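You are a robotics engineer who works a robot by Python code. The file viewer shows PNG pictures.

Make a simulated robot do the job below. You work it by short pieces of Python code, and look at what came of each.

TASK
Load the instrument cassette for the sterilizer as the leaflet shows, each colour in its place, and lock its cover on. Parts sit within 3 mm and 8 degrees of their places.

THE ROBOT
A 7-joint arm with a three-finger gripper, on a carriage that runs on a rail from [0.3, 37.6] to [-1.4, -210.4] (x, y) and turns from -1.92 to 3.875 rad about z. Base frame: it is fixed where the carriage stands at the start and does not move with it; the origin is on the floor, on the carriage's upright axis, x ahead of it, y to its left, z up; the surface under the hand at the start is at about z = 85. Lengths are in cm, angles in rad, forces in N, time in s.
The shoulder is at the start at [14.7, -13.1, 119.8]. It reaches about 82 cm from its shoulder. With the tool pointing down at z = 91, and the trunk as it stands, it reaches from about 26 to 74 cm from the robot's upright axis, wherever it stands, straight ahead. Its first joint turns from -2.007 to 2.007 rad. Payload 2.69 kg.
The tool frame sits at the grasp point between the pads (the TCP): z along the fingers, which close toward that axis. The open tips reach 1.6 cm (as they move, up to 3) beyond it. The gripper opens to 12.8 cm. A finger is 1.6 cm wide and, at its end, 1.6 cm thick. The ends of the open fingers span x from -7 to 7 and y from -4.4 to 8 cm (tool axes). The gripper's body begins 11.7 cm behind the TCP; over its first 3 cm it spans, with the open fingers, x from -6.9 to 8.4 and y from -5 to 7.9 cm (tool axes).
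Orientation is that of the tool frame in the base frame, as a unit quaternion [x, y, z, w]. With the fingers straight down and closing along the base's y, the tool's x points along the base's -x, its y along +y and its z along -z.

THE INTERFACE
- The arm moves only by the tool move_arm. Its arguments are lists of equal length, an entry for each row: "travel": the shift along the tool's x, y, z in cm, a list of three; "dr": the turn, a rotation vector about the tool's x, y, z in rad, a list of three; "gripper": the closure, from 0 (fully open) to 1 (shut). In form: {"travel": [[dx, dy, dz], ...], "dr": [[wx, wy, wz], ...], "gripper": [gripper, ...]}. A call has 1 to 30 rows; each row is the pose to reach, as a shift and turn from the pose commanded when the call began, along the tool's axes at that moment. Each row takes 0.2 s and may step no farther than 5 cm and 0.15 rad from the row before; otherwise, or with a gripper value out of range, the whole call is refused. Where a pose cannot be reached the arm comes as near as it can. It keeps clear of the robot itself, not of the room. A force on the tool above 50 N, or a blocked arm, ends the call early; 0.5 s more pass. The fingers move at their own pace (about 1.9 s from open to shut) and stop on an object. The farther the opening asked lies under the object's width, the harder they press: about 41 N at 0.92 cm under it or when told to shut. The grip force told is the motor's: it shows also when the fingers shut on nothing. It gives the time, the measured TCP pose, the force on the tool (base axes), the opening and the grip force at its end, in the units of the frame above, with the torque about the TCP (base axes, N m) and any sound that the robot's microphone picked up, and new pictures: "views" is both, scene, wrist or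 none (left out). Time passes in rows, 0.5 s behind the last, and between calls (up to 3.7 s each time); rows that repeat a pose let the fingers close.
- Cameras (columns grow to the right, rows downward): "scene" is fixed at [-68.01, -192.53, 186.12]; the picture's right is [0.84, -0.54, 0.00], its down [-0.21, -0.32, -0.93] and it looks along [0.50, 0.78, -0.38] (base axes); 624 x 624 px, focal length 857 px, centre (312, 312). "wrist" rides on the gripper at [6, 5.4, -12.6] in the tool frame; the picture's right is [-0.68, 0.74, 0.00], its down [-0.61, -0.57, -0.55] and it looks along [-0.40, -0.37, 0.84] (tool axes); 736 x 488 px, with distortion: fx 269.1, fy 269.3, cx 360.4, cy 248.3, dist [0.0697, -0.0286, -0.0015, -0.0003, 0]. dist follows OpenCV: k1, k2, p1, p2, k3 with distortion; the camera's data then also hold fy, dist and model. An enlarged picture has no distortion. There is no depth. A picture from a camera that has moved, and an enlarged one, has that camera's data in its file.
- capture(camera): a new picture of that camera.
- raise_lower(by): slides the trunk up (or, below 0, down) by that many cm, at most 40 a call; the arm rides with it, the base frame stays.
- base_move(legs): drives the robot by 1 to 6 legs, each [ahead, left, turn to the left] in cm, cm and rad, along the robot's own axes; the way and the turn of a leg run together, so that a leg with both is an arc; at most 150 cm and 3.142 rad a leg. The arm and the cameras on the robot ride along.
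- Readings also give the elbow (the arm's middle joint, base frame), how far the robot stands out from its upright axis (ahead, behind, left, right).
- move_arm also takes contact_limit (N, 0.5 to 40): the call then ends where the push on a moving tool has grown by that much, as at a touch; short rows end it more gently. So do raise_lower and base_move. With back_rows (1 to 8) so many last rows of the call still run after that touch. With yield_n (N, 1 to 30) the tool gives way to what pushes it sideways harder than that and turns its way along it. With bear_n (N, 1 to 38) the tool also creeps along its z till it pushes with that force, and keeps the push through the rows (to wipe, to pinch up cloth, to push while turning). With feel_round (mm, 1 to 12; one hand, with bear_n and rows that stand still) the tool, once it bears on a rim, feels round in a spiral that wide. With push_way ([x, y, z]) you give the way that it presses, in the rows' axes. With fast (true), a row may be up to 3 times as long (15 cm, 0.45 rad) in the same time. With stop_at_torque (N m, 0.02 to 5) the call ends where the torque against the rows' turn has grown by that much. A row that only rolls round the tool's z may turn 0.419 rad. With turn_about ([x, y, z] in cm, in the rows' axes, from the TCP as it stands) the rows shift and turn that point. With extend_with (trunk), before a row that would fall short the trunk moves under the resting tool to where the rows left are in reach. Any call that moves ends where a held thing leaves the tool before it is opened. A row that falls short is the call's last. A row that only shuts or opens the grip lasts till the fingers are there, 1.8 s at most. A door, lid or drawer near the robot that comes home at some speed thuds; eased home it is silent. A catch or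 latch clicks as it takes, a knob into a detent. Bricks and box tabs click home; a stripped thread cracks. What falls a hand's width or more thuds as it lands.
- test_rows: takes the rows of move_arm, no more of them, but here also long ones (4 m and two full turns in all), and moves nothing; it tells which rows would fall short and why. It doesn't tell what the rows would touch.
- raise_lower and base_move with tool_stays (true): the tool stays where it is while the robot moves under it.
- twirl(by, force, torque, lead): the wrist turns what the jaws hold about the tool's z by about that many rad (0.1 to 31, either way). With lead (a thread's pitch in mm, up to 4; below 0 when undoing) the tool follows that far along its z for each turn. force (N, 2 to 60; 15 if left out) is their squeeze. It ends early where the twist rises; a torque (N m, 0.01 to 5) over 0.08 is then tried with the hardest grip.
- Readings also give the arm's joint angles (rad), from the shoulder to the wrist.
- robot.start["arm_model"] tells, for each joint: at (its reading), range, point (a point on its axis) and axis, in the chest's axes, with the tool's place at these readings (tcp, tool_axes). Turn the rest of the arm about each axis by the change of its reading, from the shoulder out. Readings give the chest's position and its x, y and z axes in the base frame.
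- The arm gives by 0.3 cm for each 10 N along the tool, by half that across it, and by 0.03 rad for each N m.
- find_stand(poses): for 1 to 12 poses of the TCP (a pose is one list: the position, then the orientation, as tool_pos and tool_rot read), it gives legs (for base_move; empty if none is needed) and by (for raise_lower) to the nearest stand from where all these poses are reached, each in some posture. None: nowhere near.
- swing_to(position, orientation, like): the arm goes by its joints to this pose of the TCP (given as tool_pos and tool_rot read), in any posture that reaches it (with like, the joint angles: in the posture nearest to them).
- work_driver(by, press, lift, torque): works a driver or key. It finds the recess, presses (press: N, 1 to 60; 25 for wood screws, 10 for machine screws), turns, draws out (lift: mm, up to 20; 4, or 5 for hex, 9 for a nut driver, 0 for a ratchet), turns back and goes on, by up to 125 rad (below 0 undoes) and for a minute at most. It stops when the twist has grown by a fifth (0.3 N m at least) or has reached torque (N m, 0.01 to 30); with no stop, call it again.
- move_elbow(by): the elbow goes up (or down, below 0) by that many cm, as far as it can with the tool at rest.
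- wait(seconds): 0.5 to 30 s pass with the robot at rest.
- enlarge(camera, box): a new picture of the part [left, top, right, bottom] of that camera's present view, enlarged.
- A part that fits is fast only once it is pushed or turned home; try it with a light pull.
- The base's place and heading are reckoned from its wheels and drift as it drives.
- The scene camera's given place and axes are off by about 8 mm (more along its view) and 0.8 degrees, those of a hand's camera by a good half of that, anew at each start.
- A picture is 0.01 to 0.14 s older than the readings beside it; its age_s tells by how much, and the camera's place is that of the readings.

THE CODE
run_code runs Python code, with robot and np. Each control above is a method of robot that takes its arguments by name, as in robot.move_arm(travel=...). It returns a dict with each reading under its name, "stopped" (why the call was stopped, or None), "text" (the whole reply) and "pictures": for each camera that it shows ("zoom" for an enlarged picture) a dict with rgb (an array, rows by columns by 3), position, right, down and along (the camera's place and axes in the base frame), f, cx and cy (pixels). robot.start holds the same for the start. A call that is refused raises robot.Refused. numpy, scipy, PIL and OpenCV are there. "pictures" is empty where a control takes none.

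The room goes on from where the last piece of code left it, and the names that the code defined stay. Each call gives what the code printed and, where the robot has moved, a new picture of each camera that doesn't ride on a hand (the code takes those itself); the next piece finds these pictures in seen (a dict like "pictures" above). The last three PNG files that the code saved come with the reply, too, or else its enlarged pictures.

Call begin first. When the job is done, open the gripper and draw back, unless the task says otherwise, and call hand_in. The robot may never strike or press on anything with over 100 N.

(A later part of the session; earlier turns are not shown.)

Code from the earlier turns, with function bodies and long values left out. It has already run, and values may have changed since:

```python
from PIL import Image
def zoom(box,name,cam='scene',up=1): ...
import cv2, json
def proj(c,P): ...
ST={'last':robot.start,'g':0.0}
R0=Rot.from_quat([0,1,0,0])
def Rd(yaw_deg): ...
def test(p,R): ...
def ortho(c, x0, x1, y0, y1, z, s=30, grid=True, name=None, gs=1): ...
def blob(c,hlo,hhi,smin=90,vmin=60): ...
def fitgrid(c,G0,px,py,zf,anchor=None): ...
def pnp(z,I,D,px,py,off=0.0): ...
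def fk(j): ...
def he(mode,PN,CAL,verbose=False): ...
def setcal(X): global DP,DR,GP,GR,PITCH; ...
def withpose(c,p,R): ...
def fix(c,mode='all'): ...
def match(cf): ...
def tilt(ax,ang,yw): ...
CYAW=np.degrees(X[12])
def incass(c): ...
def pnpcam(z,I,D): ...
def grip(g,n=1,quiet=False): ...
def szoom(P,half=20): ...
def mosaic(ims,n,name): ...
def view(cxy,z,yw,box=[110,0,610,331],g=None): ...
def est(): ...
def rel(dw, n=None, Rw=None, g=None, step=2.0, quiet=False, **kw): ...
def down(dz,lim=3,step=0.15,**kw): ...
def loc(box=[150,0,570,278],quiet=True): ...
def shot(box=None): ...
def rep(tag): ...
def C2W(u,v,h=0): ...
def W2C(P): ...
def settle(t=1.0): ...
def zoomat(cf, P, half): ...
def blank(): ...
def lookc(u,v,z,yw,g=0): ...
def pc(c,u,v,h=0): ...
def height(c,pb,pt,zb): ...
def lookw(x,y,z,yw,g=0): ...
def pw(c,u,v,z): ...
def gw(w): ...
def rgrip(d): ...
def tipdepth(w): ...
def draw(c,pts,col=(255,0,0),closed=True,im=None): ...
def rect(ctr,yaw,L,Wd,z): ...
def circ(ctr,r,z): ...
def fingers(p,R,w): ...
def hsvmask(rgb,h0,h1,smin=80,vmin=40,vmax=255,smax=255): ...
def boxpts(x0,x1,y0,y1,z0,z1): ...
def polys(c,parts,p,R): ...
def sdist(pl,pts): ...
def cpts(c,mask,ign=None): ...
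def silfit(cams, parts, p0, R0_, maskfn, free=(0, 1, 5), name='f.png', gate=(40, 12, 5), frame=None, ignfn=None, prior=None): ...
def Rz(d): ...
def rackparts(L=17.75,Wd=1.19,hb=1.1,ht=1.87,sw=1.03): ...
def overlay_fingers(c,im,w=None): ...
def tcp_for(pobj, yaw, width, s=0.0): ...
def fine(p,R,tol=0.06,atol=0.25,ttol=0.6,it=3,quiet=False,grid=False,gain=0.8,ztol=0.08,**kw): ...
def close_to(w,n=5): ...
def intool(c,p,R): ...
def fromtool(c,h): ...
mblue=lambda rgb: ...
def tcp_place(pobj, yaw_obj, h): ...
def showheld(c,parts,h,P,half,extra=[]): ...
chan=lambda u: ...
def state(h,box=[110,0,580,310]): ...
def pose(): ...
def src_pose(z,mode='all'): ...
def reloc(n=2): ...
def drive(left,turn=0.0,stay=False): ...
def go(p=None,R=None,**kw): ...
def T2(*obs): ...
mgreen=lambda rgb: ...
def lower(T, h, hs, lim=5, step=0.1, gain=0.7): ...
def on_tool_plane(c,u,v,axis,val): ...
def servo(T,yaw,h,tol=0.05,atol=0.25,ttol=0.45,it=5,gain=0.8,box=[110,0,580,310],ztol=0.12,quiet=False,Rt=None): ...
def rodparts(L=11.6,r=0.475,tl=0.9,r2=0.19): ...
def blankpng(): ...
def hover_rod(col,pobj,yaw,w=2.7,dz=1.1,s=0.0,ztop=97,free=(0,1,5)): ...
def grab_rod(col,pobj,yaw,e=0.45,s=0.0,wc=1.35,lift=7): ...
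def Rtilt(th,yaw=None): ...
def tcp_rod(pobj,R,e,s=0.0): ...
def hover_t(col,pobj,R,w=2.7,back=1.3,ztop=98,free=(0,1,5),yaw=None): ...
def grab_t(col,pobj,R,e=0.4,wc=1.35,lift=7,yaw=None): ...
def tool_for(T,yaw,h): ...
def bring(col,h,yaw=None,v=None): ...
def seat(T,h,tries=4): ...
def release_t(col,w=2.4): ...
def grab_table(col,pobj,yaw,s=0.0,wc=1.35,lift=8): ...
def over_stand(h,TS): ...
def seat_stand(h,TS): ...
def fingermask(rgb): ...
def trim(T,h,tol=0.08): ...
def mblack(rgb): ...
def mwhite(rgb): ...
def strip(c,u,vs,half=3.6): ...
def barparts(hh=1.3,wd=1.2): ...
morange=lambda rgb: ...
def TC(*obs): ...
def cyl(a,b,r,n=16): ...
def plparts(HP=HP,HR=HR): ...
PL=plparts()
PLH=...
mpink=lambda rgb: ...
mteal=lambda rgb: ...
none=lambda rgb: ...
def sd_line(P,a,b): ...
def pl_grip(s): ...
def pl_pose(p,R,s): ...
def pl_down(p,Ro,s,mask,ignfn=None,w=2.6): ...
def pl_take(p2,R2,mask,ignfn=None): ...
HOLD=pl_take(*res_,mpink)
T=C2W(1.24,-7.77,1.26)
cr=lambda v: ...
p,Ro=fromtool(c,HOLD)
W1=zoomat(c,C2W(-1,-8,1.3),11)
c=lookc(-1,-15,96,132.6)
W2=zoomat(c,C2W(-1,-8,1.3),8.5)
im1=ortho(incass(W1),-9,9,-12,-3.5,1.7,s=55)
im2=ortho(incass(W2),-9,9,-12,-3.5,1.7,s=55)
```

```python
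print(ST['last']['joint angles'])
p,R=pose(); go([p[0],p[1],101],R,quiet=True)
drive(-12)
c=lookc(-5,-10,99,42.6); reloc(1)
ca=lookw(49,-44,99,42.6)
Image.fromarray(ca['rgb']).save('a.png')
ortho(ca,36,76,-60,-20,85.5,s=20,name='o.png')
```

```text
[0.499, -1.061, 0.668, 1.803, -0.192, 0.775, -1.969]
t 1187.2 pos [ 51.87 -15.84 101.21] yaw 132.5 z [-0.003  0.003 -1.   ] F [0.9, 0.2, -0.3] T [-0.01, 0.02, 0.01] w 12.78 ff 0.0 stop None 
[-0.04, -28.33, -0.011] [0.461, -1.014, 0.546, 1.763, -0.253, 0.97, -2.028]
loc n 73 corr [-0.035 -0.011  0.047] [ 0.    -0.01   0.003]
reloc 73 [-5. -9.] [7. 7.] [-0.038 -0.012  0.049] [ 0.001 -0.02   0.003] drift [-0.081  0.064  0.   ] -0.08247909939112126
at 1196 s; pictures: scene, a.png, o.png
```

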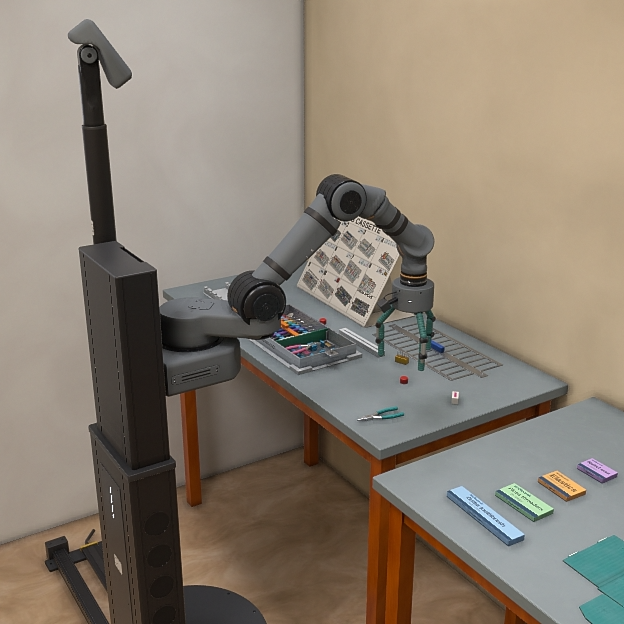

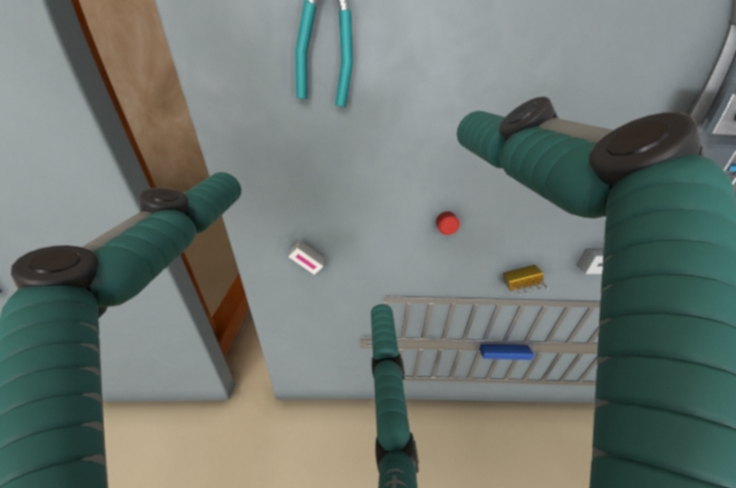

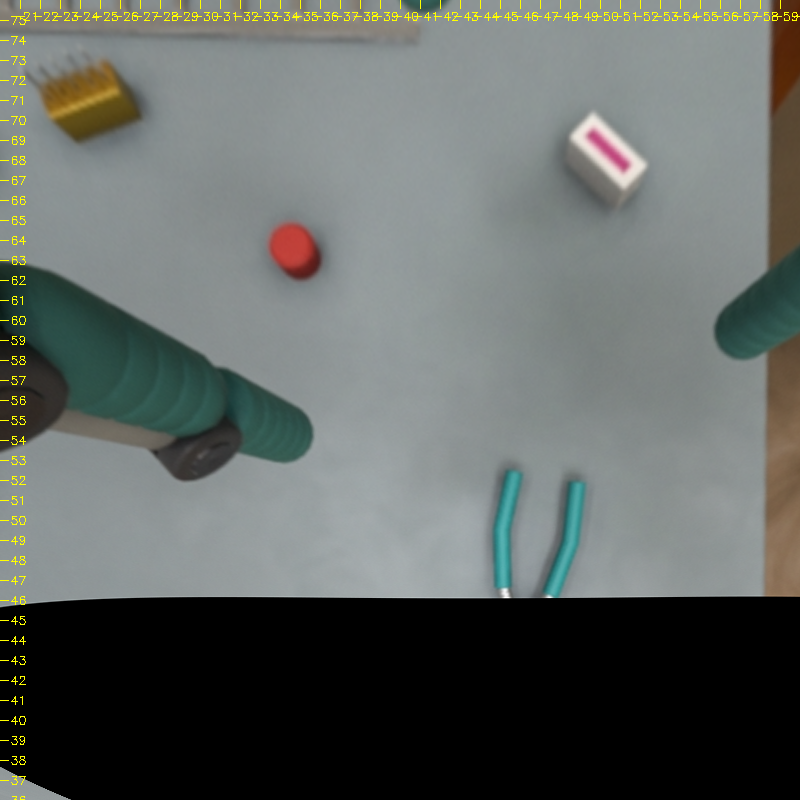

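```python
ca=lookw(42,-46,97,42.6)
cb=lookw(44,-52,97,0)
def igf(rgb): return hsvmask(rgb,60,83,60,15)
mosaic([ca['rgb'],cb['rgb'],(mteal(ca['rgb'])*255).astype(np.uint8)[...,None].repeat(3,2),(mteal(cb['rgb'])*255).astype(np.uint8)[...,None].repeat(3,2)],2,'a.png')
hs=cv2.cvtColor(ca['rgb'],cv2.COLOR_RGB2HSV)
u,v=proj(ca,[49,-44.6,85.5]); print(hs[int(v)-2:int(v)+3,int(u)-2:int(u)+3].reshape(-1,3).mean(0), hs[400,50],hs[300,680],hs[140,490])
ortho(ca,36,56,-56,-36,85.45,s=40,name='o.png')
```

```text
[ 93.04  67.92 114.72] [ 83 106  65] [ 83 105  78] [ 84 118  78]
at 1202 s; pictures: scene, a.png, o.png
```

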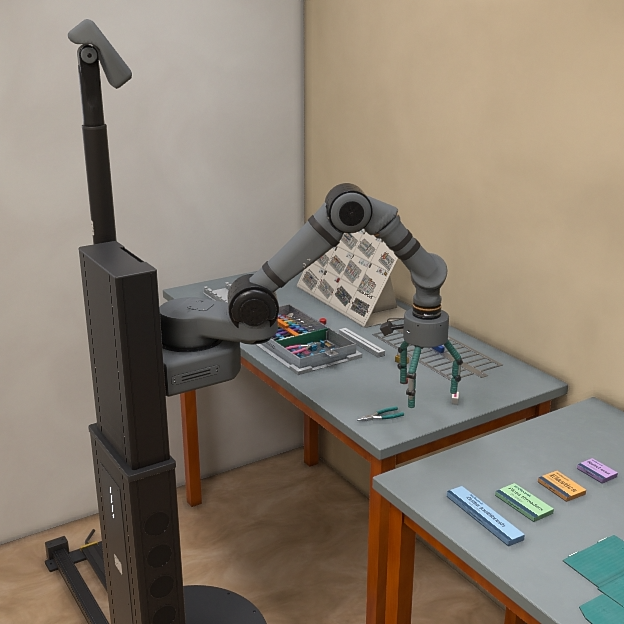

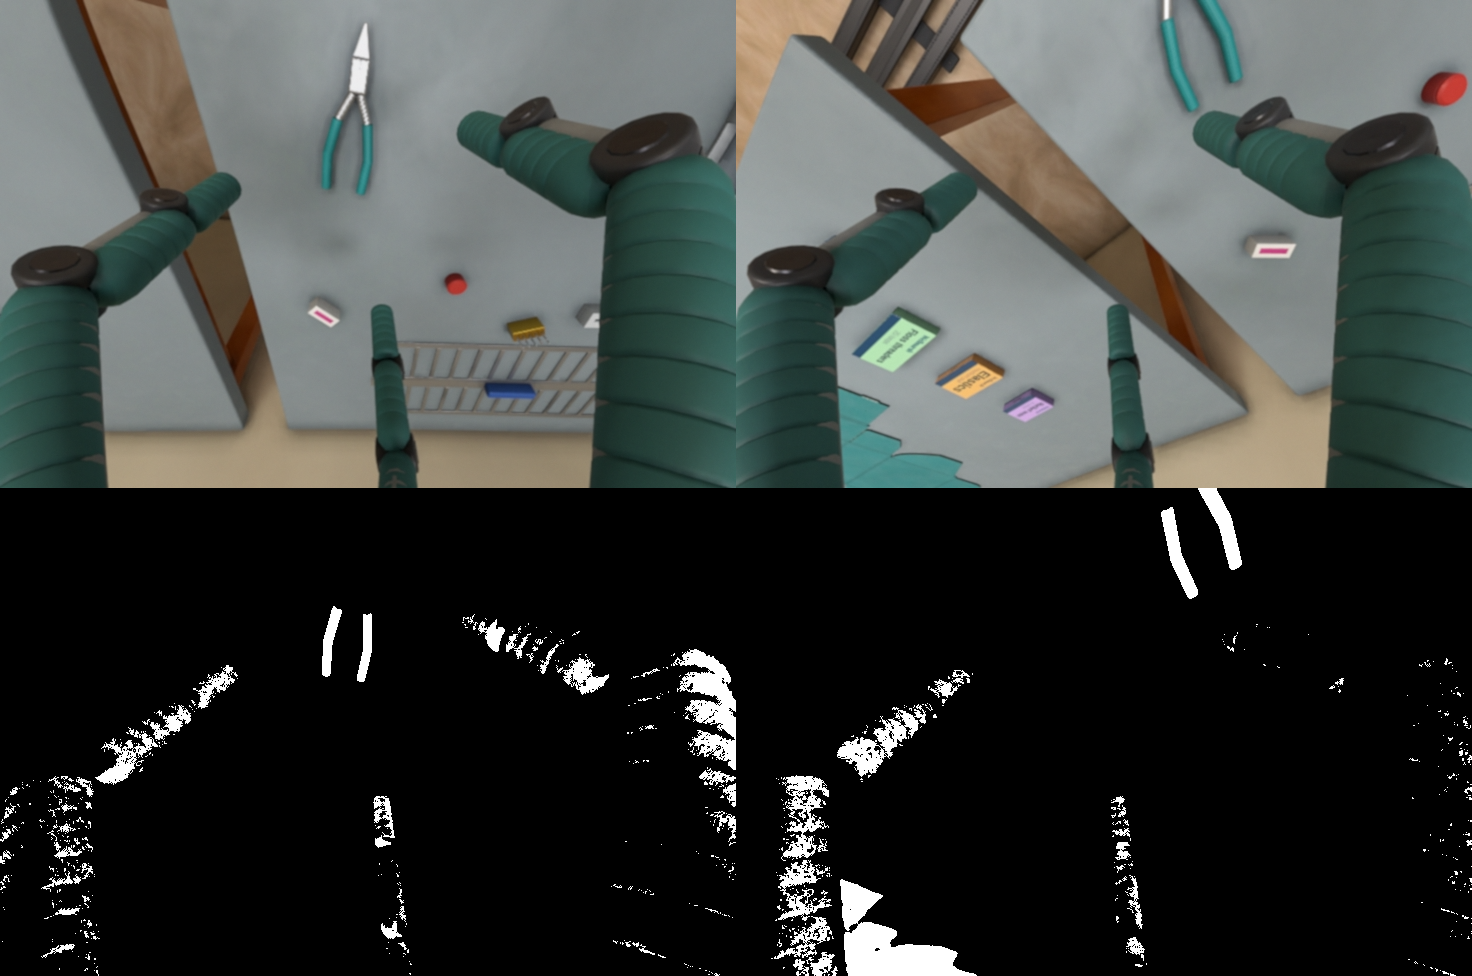

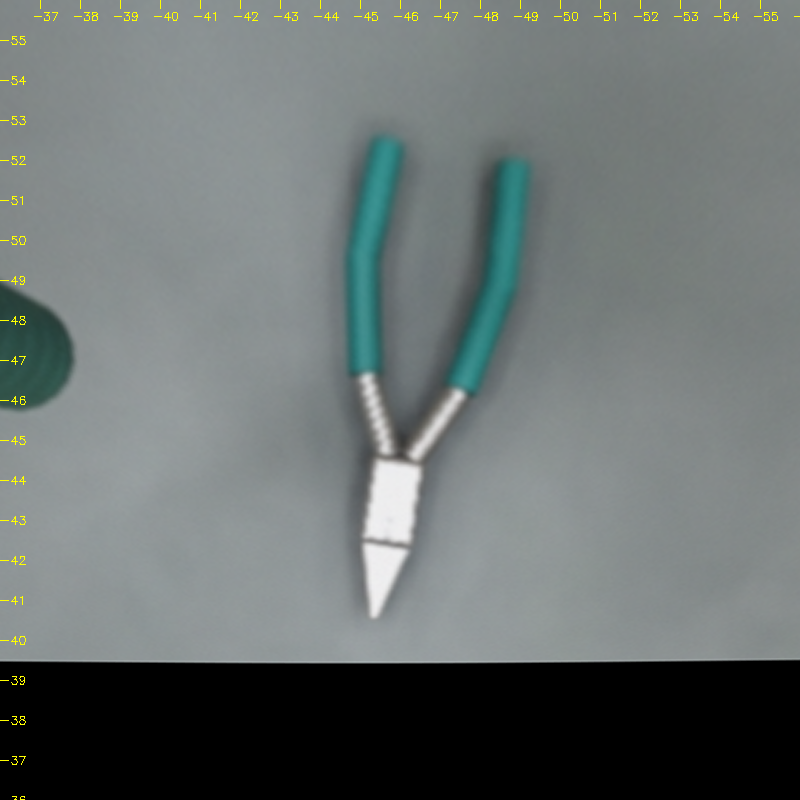

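```python
hs=cv2.cvtColor(ca['rgb'],cv2.COLOR_RGB2HSV)
m=mteal(ca['rgb']); sub=np.zeros_like(m); sub[110:200,310:380]=1
print(np.percentile(hs[m&sub],[5,25,50,75,95],axis=0)); print(np.percentile(hs[m&~sub],[5,25,50,75,95],axis=0))
def mteal(rgb):
    b=cv2.GaussianBlur(rgb,(0,0),1.0); return hsvmask(b,87,97,110,60)
def igf(rgb):
    b=cv2.GaussianBlur(rgb,(0,0),1.5); m=hsvmask(b,70,85,70,15); return cv2.morphologyEx(m.astype(np.uint8),cv2.MORPH_OPEN,np.ones((7,7),np.uint8))>0
za=zoomat(ca,[47,-46.5,85.4],8)
p,R=silfit([za],PL,[43.4,-45.85,85.44],Rz(171),mteal,gate=(30,10,4),ignfn=igf)
pxy,Rg=pl_pose(p,R,+1); print(pxy,Rg.as_euler('xyz',degrees=True), pl_grip(1))
print(ST['last']['joint angles'])
mosaic([showheld(za,PL+PLH,intool(za,p,R),p+R.apply([-3,0,0]),8)],1,'m.png') if False else None
```

```text
[[ 89.   123.95  89.95]
 [ 89.   145.   109.  ]
 [ 90.   156.   123.  ]
 [ 90.   162.   133.  ]
 [ 90.   167.   142.  ]]
[[ 83. 109.  46.]
 [ 84. 111.  58.]
 [ 84. 112.  73.]
 [ 85. 115.  95.]
 [ 86. 121. 106.]]
fit [ 43.4  -45.85  85.44] rpy [  0.   0. 171.] n [0] med|e| 0.00 bias 0.00
[ 48.881 -48.811] [-180.       0.     166.709] (array([-5.877,  2.067]), np.float64(175.70897296419702), np.float64(1.513227444944826))
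[0.904, -0.463, 0.663, 1.752, -0.218, 0.84, -0.667]
at 1202 s; pictures: f.png
```

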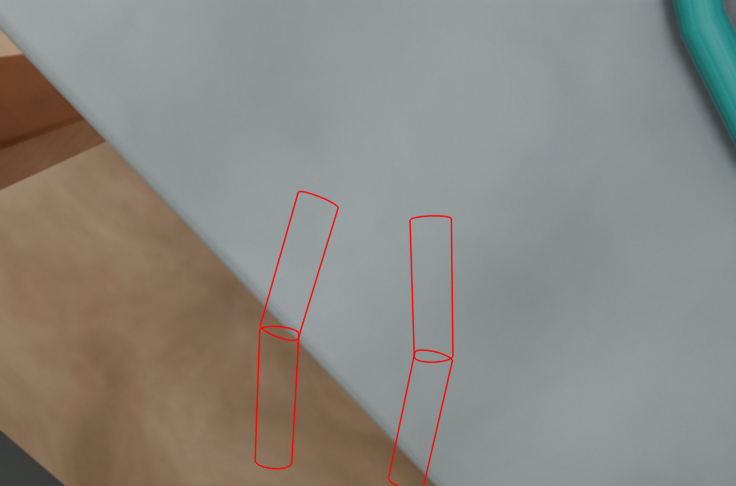

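```python
p,R=silfit([ca,cb],PL,[43.4,-45.85,85.44],Rz(171),mteal,gate=(15,6,3),ignfn=igf)
pxy,Rg=pl_pose(p,R,+1); print(pxy)
PT=(p,R)
```

```text
fit [ 43.382 -45.82   85.44 ] rpy [  0.      0.    170.473] n [144, 178] med|e| 0.29 bias -1.12
[ 48.836 -48.831]
at 1202 s; pictures: f.png
```

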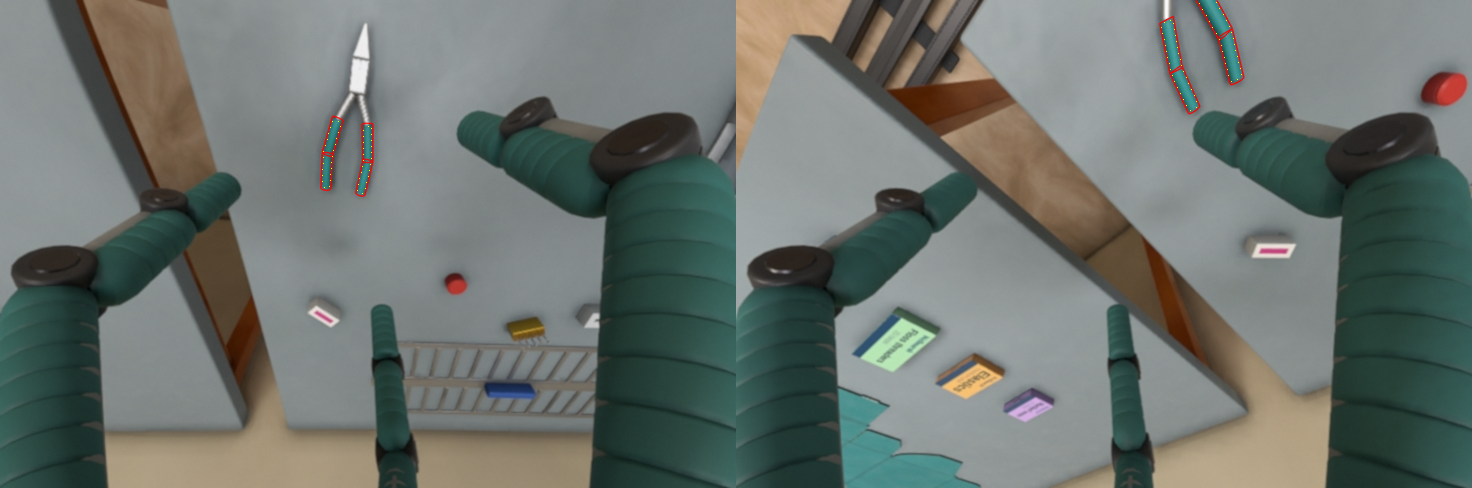

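```python
res_=pl_down(*PT,+1,mteal,igf)
```

```text
fit [ 43.403 -45.789  85.44 ] rpy [  0.      0.    170.145] n [225] med|e| 0.25 bias -1.38
t 1211.7 pos [ 48.82 -48.8   88.25] yaw -13.9 z [ 0.008  0.001 -1.   ] F [0.4, -0.9, 0.3] T [0.01, 0.0, 0.0] w 2.62 ff 0.0 stop None 
  fine 0 err [0.184 0.054 0.046] [-0.081  0.399  0.129] 
  fine 1 err [ 0.119 -0.01  -0.037] [-0.082  0.392  0.157] 
  fine 2 err [ 0.082 -0.022 -0.071] [-0.054  0.404  0.163] 
t 1218.3 pos [ 49.11 -48.84  88.09] yaw -13.9 z [ 0.008  0.001 -1.   ] F [-0.2, 0.1, 0.0] T [0.0, 0.05, 0.02] w 2.62 ff 0.1 stop stopped in row 10: the force on the tool changed by as much as was asked; the commanded pose now lies on the row's line, as far along as the tool got 
touch 85.00985553305098
fit [ 43.35  -45.822  85.45 ] rpy [  0.      0.    170.125] n [236] med|e| 0.31 bias -1.44
grip point off [-0.181 -0.134]
at 1219 s; pictures: scene, f1.png, f.png
```

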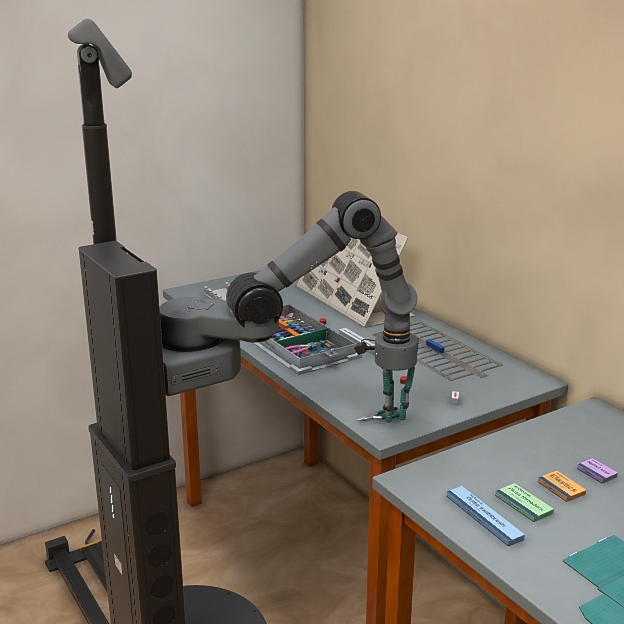

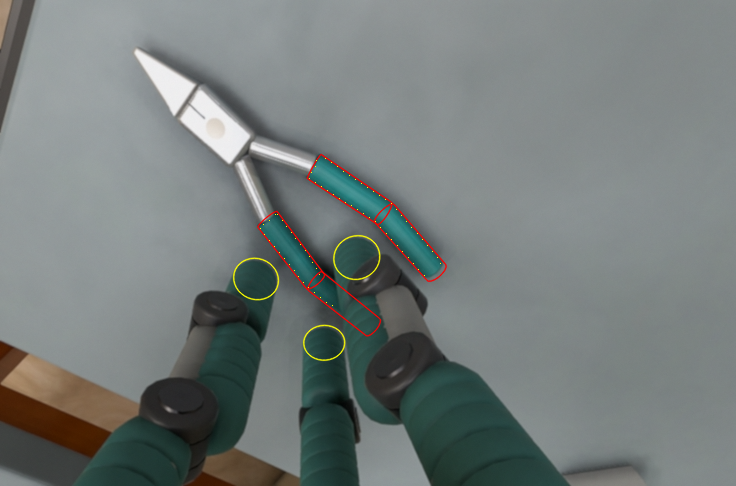

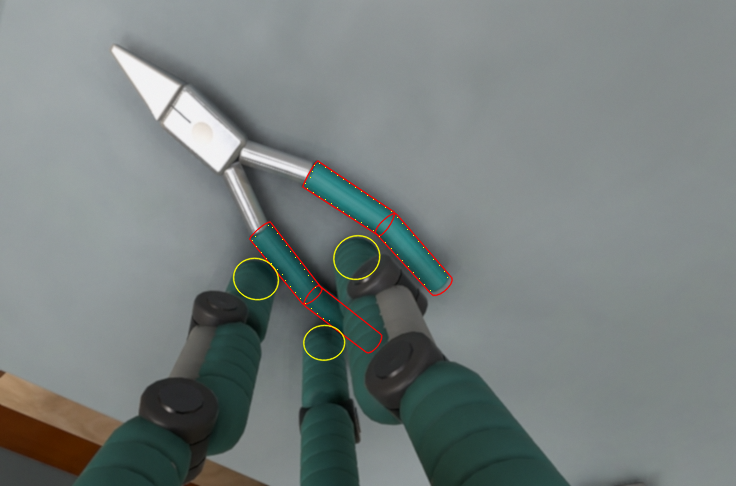

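```python
HOLD=pl_take(*res_,mteal,igf)
```

```text
t 1220.6 pos [ 49.03 -48.75  88.01] yaw -13.9 z [ 0.008  0.001 -1.   ] F [0.1, 0.2, -0.3] T [0.01, 0.01, -0.01] w 1.51 ff 22.4 stop None 
fit [ 43.551 -45.645  85.45 ] rpy [  0.     0.   169.47] n [469] med|e| 0.32 bias -2.05
on table [6.026 1.661 2.518] [   0.177   -0.432 -176.477]
t 1222.8 pos [ 49.11 -48.65  89.09] yaw -13.9 z [ 0.01   0.001 -1.   ] F [-0.2, 0.2, -0.8] T [0.01, 0.02, -0.01] w 1.51 ff 22.7 stop None 
[-0.14, 0.04, -0.45] [-0.05, 0.01, 0.0]
at 1224 s; pictures: scene, f0.png, m.png, s.png
```

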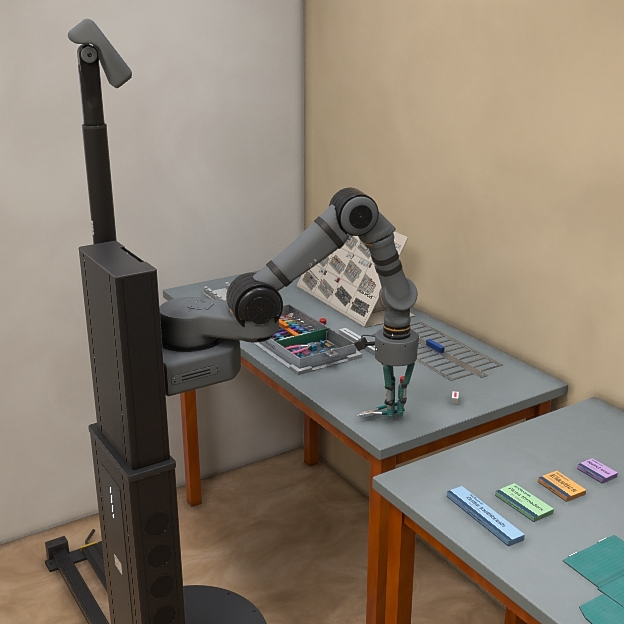

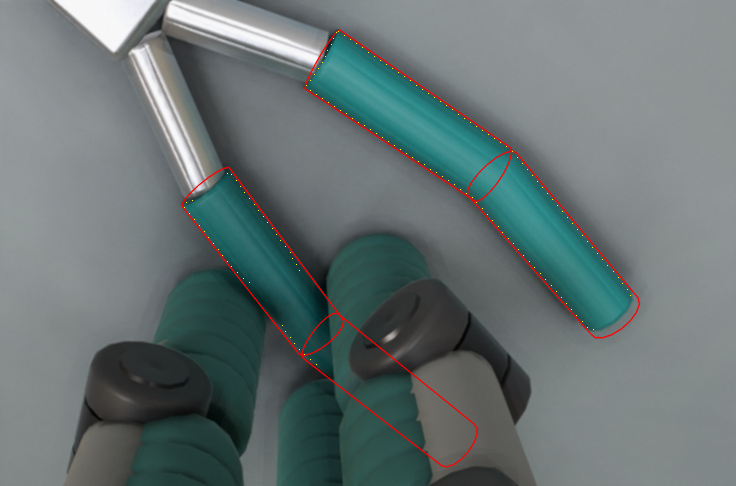

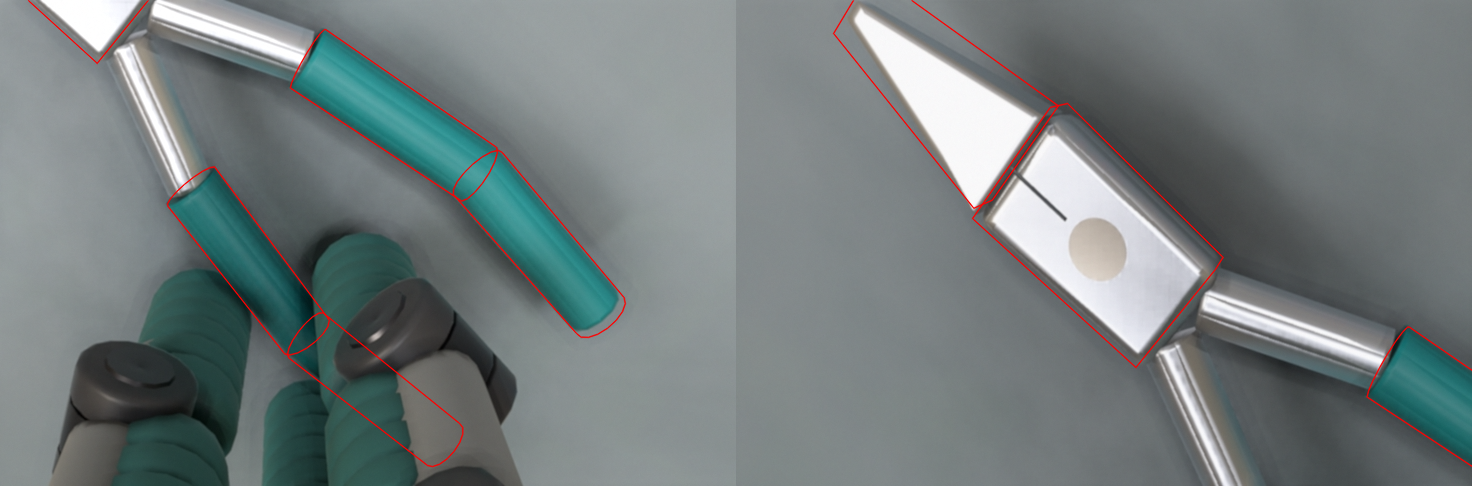

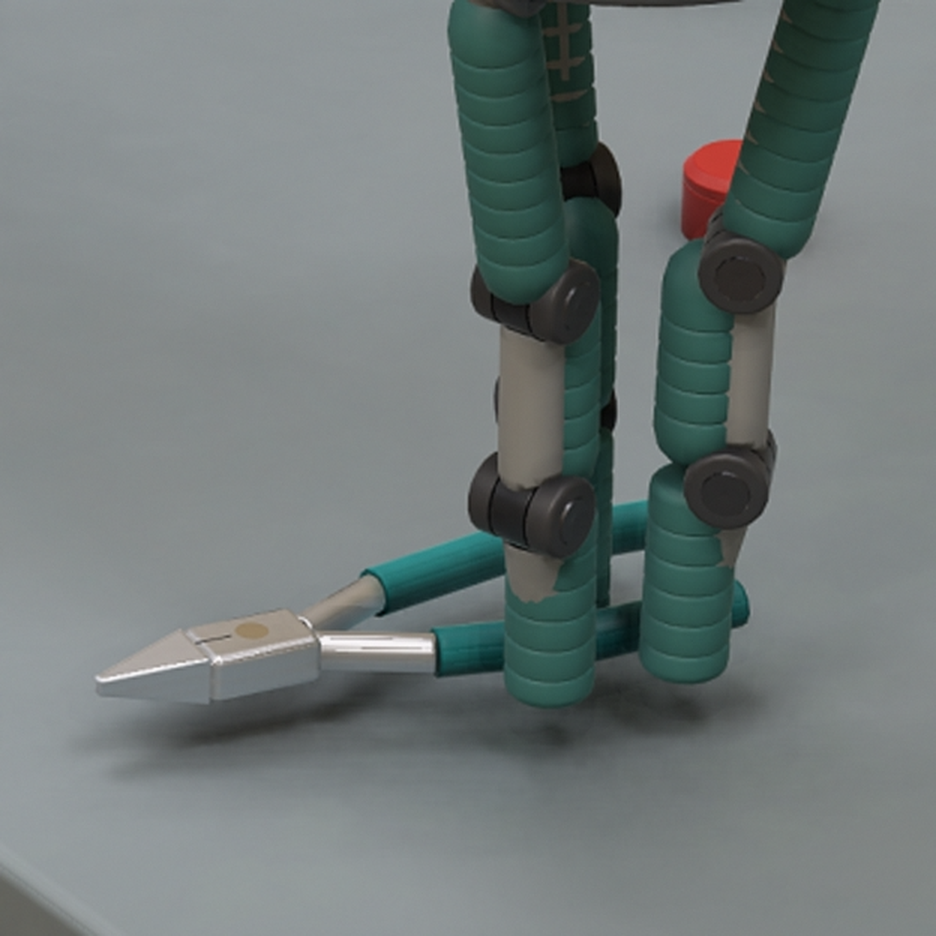

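```python
p,R=pose(); go([p[0],p[1],97],R,step=1.5,quiet=True)
T=C2W(1.3,-13.97,1.28)
pt,Rt_=tool_for(T,CYAW,HOLD); print(pt,(Rt_*R0.inv()).as_euler('xyz',degrees=True))
go([50,-32,97],Rd(80),step=2,astep=0.1)
print(ST['last']['joint angles'])
print(test([pt[0],pt[1],95],Rt_)[:600])
```

```text
[48.159 -8.654 89.139] [  0.203  -0.42  176.033]
t 1229.1 pos [ 50.05 -32.12  97.05] yaw 80.0 z [-0.007 -0.001 -1.   ] F [-0.1, 0.2, -0.5] T [0.02, 0.02, -0.01] w 1.51 ff 22.4 stop None 
[0.679, -0.878, 0.52, 2.051, -0.171, 0.67, -1.381]
every row is in reach
at 1229 s; pictures: scene
```

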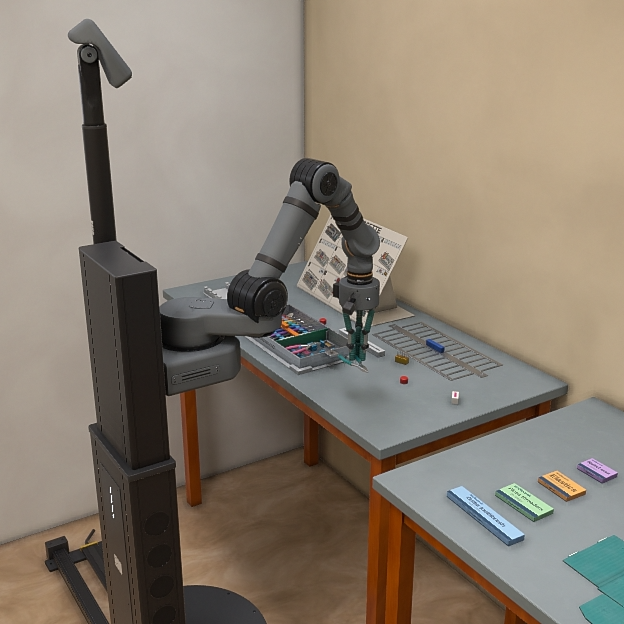

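```python
go([pt[0],pt[1],96],Rt_,step=2,astep=0.1); print(ST['last']['joint angles'])
go([pt[0],pt[1],pt[2]+3.8],Rt_,step=0.6,contact_limit=3,quiet=True)
c=servo(T+[0,0,3.7],CYAW,HOLD,tol=0.08,it=3)
zs=zoomat(c,fromtool(c,HOLD)[0]+[-5.5,0,0],5.5)
p3,R3=silfit([zs],PL,*fromtool(c,HOLD),mteal,gate=(25,10,4),ignfn=igf,name='f0.png'); print(p3-fromtool(c,HOLD)[0])
Image.fromarray(c['rgb']).save('a.png')
Image.fromarray(showheld(c,PL+PLH,HOLD,fromtool(c,HOLD)[0],6)).save('m.png')
```

```text
t 1233.1 pos [48.05 -8.53 96.14] yaw 176.1 z [-0.002  0.002 -1.   ] F [-0.2, 0.0, -0.6] T [0.0, 0.01, 0.0] w 1.51 ff 22.4 stop None 
[0.318, -1.061, 0.646, 1.848, -0.19, 0.752, -2.538]
  servo 0 err [-0.135  0.114 -0.001] [ 0.39  -0.089 -0.054] 40
  servo 1 err [ 0.033  0.008 -0.029] [ 0.381 -0.083 -0.046] 42
fit [ 53.973 -10.766  90.312] rpy [-0.382  0.079 -0.521] n [426] med|e| 0.58 bias -2.14
[-0.03  -0.023  0.   ]
at 1238 s; pictures: scene, f0.png, a.png, m.png
```

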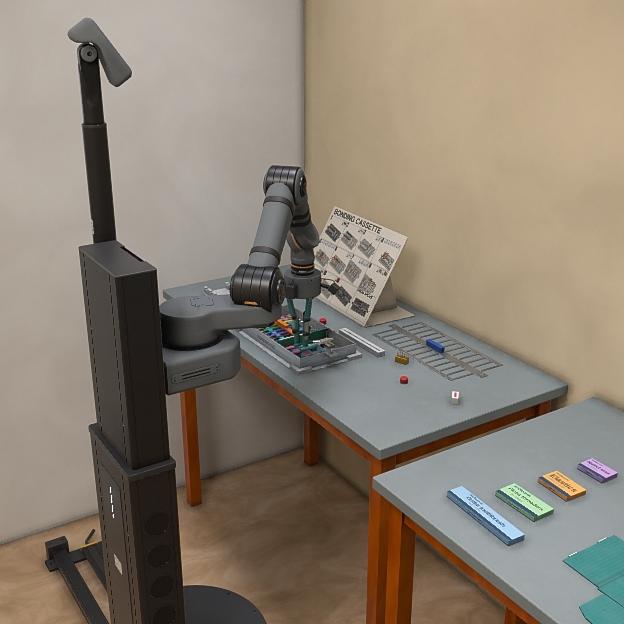

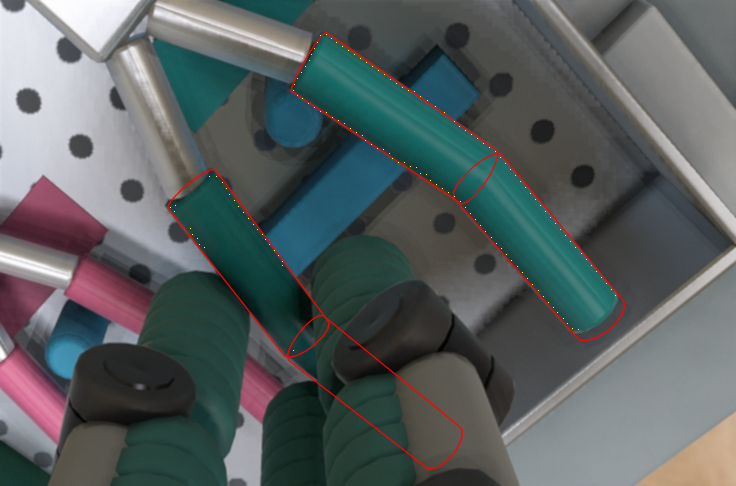

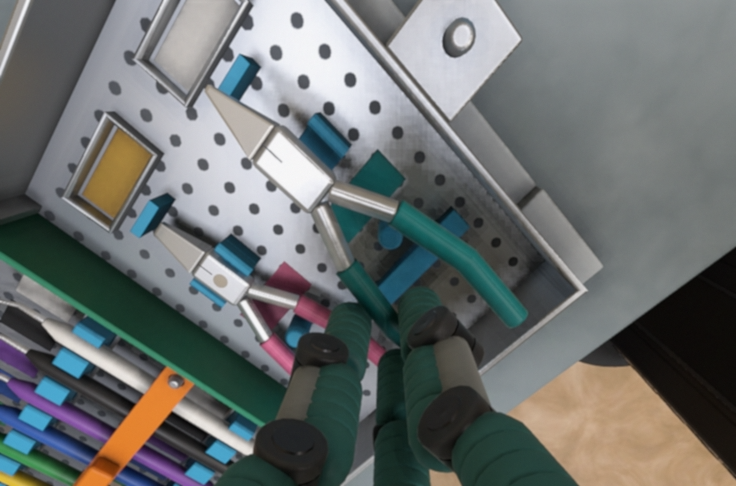

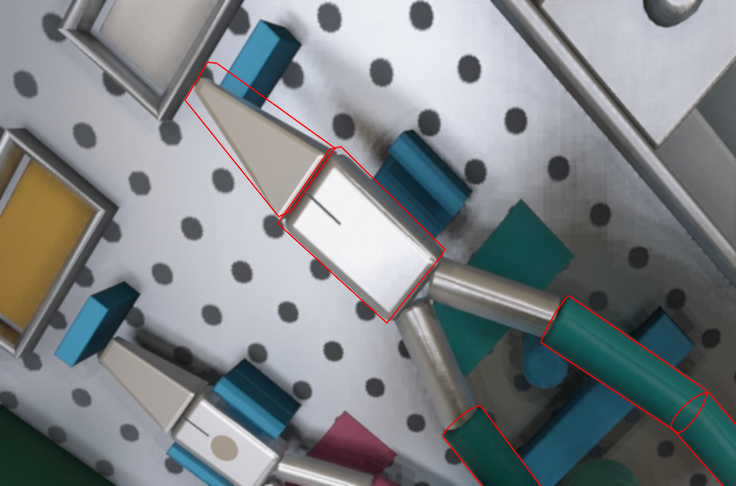

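```python
c,r=lower(T,HOLD,[2.5,1.35],lim=3,step=0.15)
c=servo(T+[0,0,1.25],CYAW,HOLD,tol=0.04,it=4)
po,Ro=fromtool(c,HOLD); print(W2C(po))
Image.fromarray(showheld(c,PL+PLH,HOLD,po,4)).save('m.png')
Image.fromarray(c['rgb']).save('a.png')
```

```text
t 1240.1 pos [48.2  -8.74 91.43] yaw 176.1 z [-0.008 -0.008 -1.   ] F [-0.1, 0.6, -0.1] T [0.04, 0.04, 0.0] w 1.51 ff 22.2 stop None 
  held at [  1.292 -14.083   3.709] rpy [-0.241  0.053  0.01 ] F [-0.01, 0.14, -1.01] T [0.02, 0.04, 0.01] n 46
t 1242.8 pos [48.32 -8.71 90.39] yaw 176.1 z [-0.006 -0.008 -1.   ] F [0.1, -0.7, -0.5] T [0.02, 0.03, 0.0] w 1.51 ff 22.0 stop None 
  held at [  1.333 -14.019   2.63 ] rpy [-0.201  0.14   0.024] F [0.15, -0.06, -0.77] T [0.02, 0.04, 0.01] n 39
  servo 0 err [-0.034  0.046 -0.097] [ 0.219 -0.168 -0.045] 40
  servo 1 err [-0.038  0.041  0.016] [ 0.297 -0.113 -0.014] 38
  servo 2 err [-0.036  0.042  0.019] [ 0.285 -0.109 -0.004] 42
  servo 3 err [-0.019 -0.098  0.051] [ 0.253 -0.219 -0.054] 44
  servo 4 err [ 0.038 -0.013 -0.03 ] [ 0.17  -0.138 -0.011] 37
[  1.262 -13.957   2.56 ]
at 1251 s; pictures: scene, m.png, a.png
```

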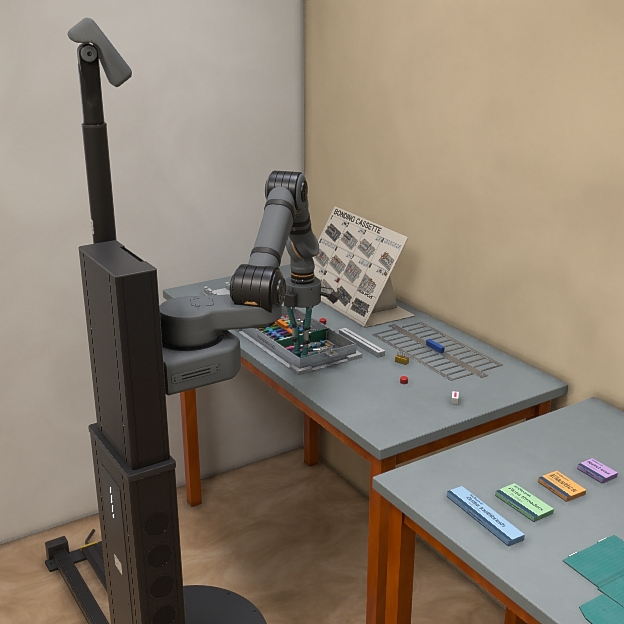

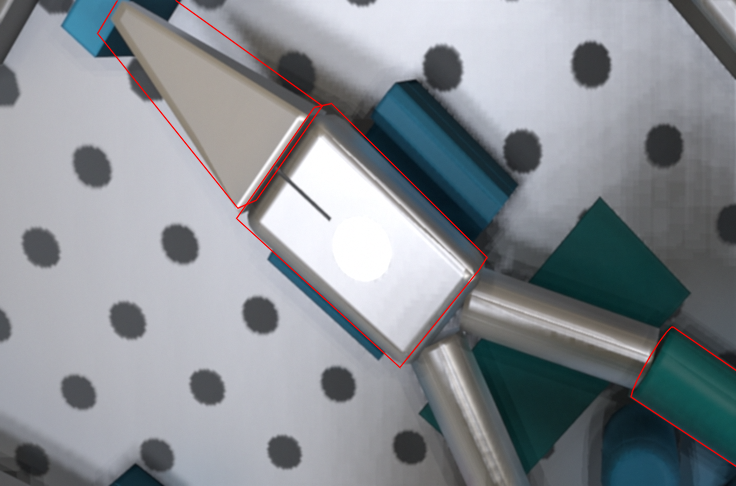

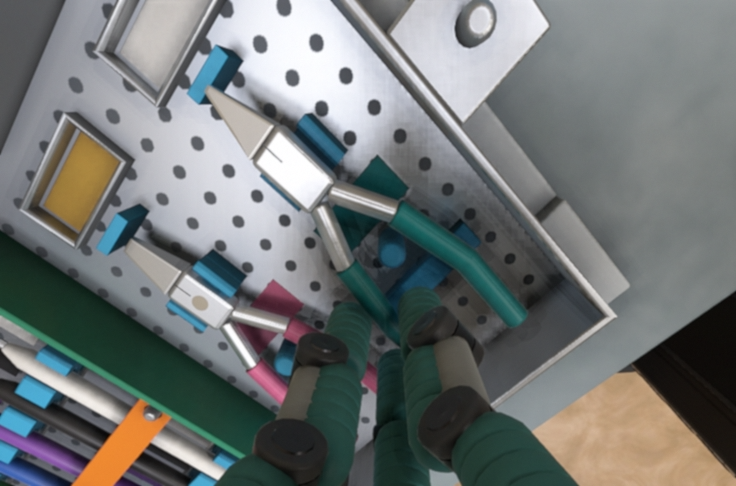

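```python
c,r=lower(T,HOLD,[0.6,0.2,-0.3],lim=3,step=0.06)
po,Ro=fromtool(c,HOLD); print(W2C(po))
mosaic([showheld(c,PL+PLH,HOLD,po,4),c['rgb']],2,'m.png')
```

```text
t 1253.4 pos [48.23 -8.64 89.77] yaw 176.0 z [-0.01  -0.008 -1.   ] F [-0.1, -0.6, -0.4] T [-0.04, -0.01, -0.12] w 1.51 ff 22.1 stop None 
  held at [  1.281 -13.943   1.982] rpy [-0.322  0.147  0.224] F [-0.15, -1.26, -0.5] T [-0.04, -0.01, -0.09] n 32
t 1256.2 pos [48.32 -8.57 89.32] yaw 176.3 z [-0.01  -0.008 -1.   ] F [-0.4, -0.7, -0.7] T [-0.03, 0.0, -0.02] w 1.51 ff 22.4 stop None 
  held at [  1.33  -13.945   1.427] rpy [-0.26   0.155  0.33 ] F [-0.23, -0.34, -0.74] T [0.03, 0.02, 0.03] n 32
t 1258.6 pos [48.25 -8.59 89.17] yaw 176.4 z [-0.01  -0.008 -1.   ] F [0.6, 0.5, 0.6] T [0.0, -0.02, -0.01] w 1.51 ff 22.8 stop stopped in row 5: the force on the tool changed by as much as was asked; the commanded pose now lies on the row's line, as far along as the tool got 
  held at [  1.344 -13.947   1.347] rpy [-0.248  0.163  0.339] F [-0.02, -0.12, 0.1] T [-0.03, -0.01, -0.02] n 31
[  1.344 -13.947   1.347]
at 1259 s; pictures: scene, m.png
```

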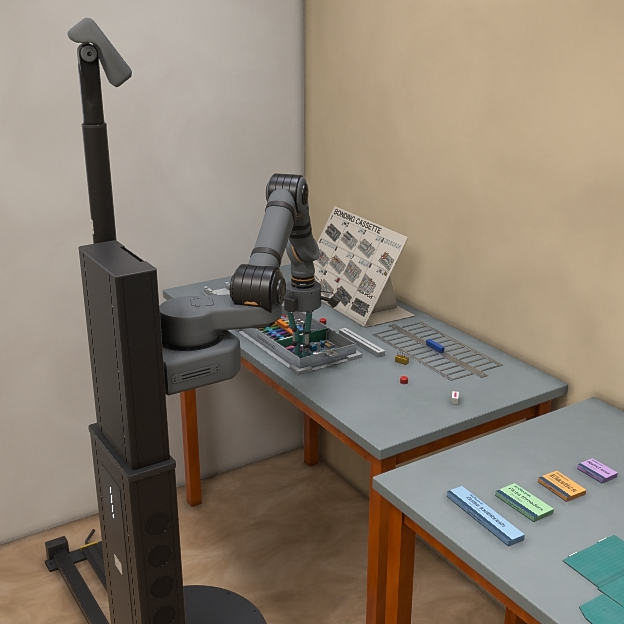

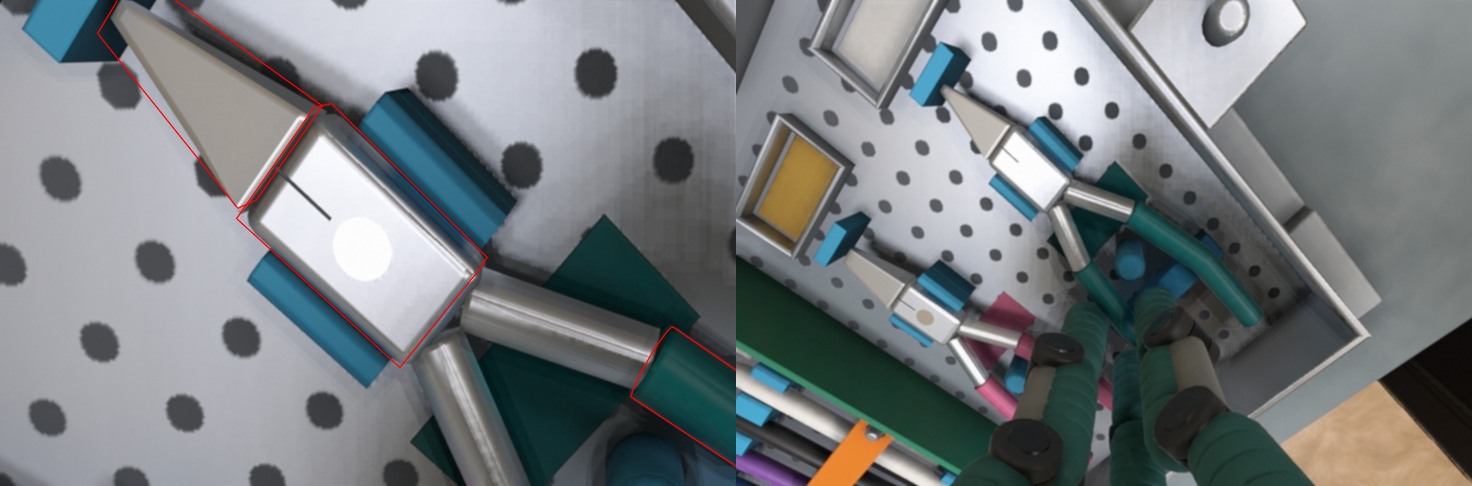

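```python
close_to(2.2,6); settle(0.5)
r=rel([0,0,1.5],step=0.15,contact_limit=3)
r=rel([0,0,5],step=0.6,contact_limit=4)
c=lookc(-2,-11,97,42.6+90)
o=ortho(c,42,64,-20,2,85.3+1.75,s=40,name='o.png')
Image.fromarray(c['rgb']).save('a.png')
```

```text
t 1261.3 pos [48.25 -8.58 89.18] yaw 176.3 z [-0.01  -0.008 -1.   ] F [-0.2, 0.2, 0.0] T [-0.01, -0.01, 0.01] w 2.2 ff 0.4 stop None 
t 1264.3 pos [48.3  -8.71 90.68] yaw 176.3 z [-0.01  -0.008 -1.   ] F [0.2, 0.2, 1.2] T [0.0, 0.01, 0.03] w 2.2 ff 0.1 stop None 
t 1266.8 pos [48.22 -8.76 95.77] yaw 176.4 z [-0.01  -0.008 -1.   ] F [-1.1, 0.2, 0.5] T [0.01, -0.03, -0.02] w 2.2 ff 0.2 stop None 
loc n 56 corr [0.003 0.091 0.03 ] [ 0.005  0.    -0.015]
at 1270 s; pictures: scene, o.png, a.png
```

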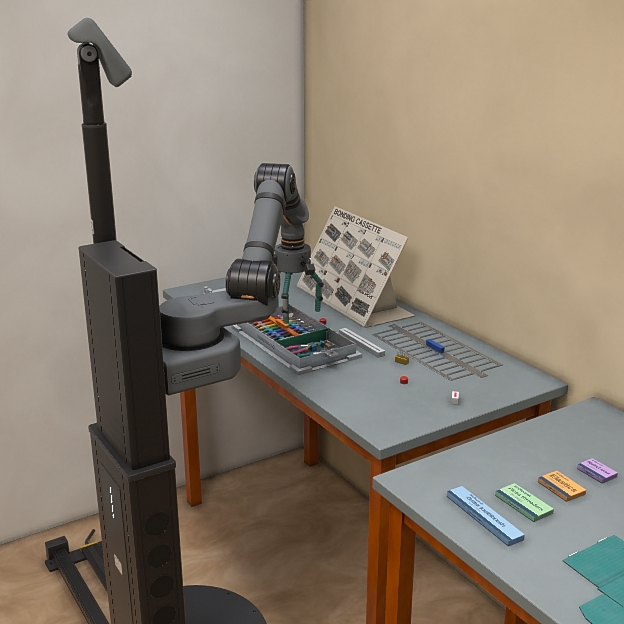

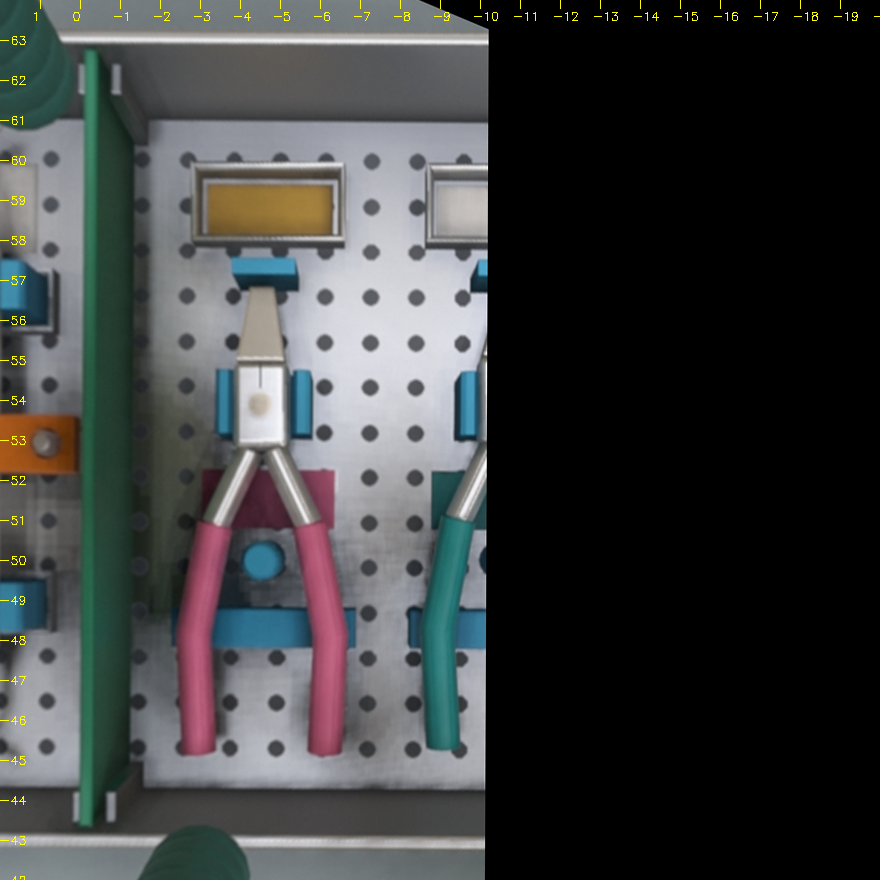

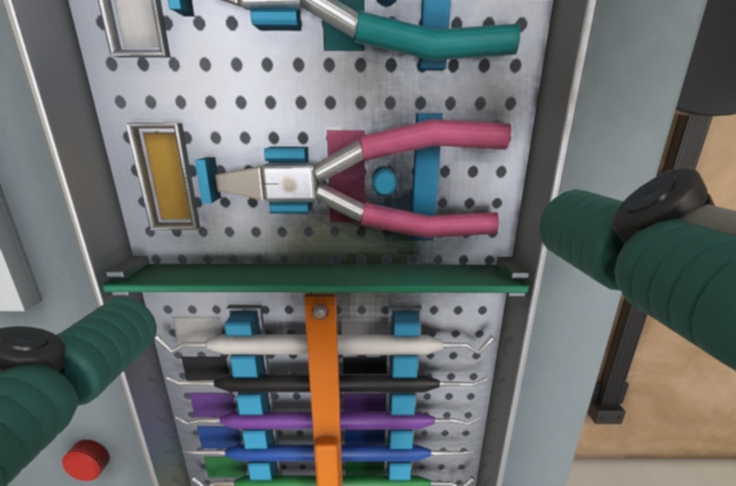

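```python
c1=lookc(1,-19,97,132.6)
o=ortho(incass(c1),-10,10,-23,-3,1.75,s=45,name='o.png')
z1=zoomat(c1,C2W(0,-19.55,4.3),2.5)
z1b=zoomat(c1,C2W(6.6,-13.96,0.5),3.5)
c2=lookc(-4,-15,97,42.6)
z2=zoomat(c2,C2W(0,-19.55,4.3),2.5)
z2b=zoomat(c2,C2W(6.6,-11,0.5),6)
mosaic([z1['rgb'],z2['rgb'],z1b['rgb'],z2b['rgb']],2,'m.png')
```

```text
loc n 66 corr [0.011 0.062 0.007] [0.003 0.013 0.092]
loc n 47 corr [-0.002  0.057  0.018] [-0.118 -0.008  0.005]
at 1276 s; pictures: scene, o.png, m.png
```

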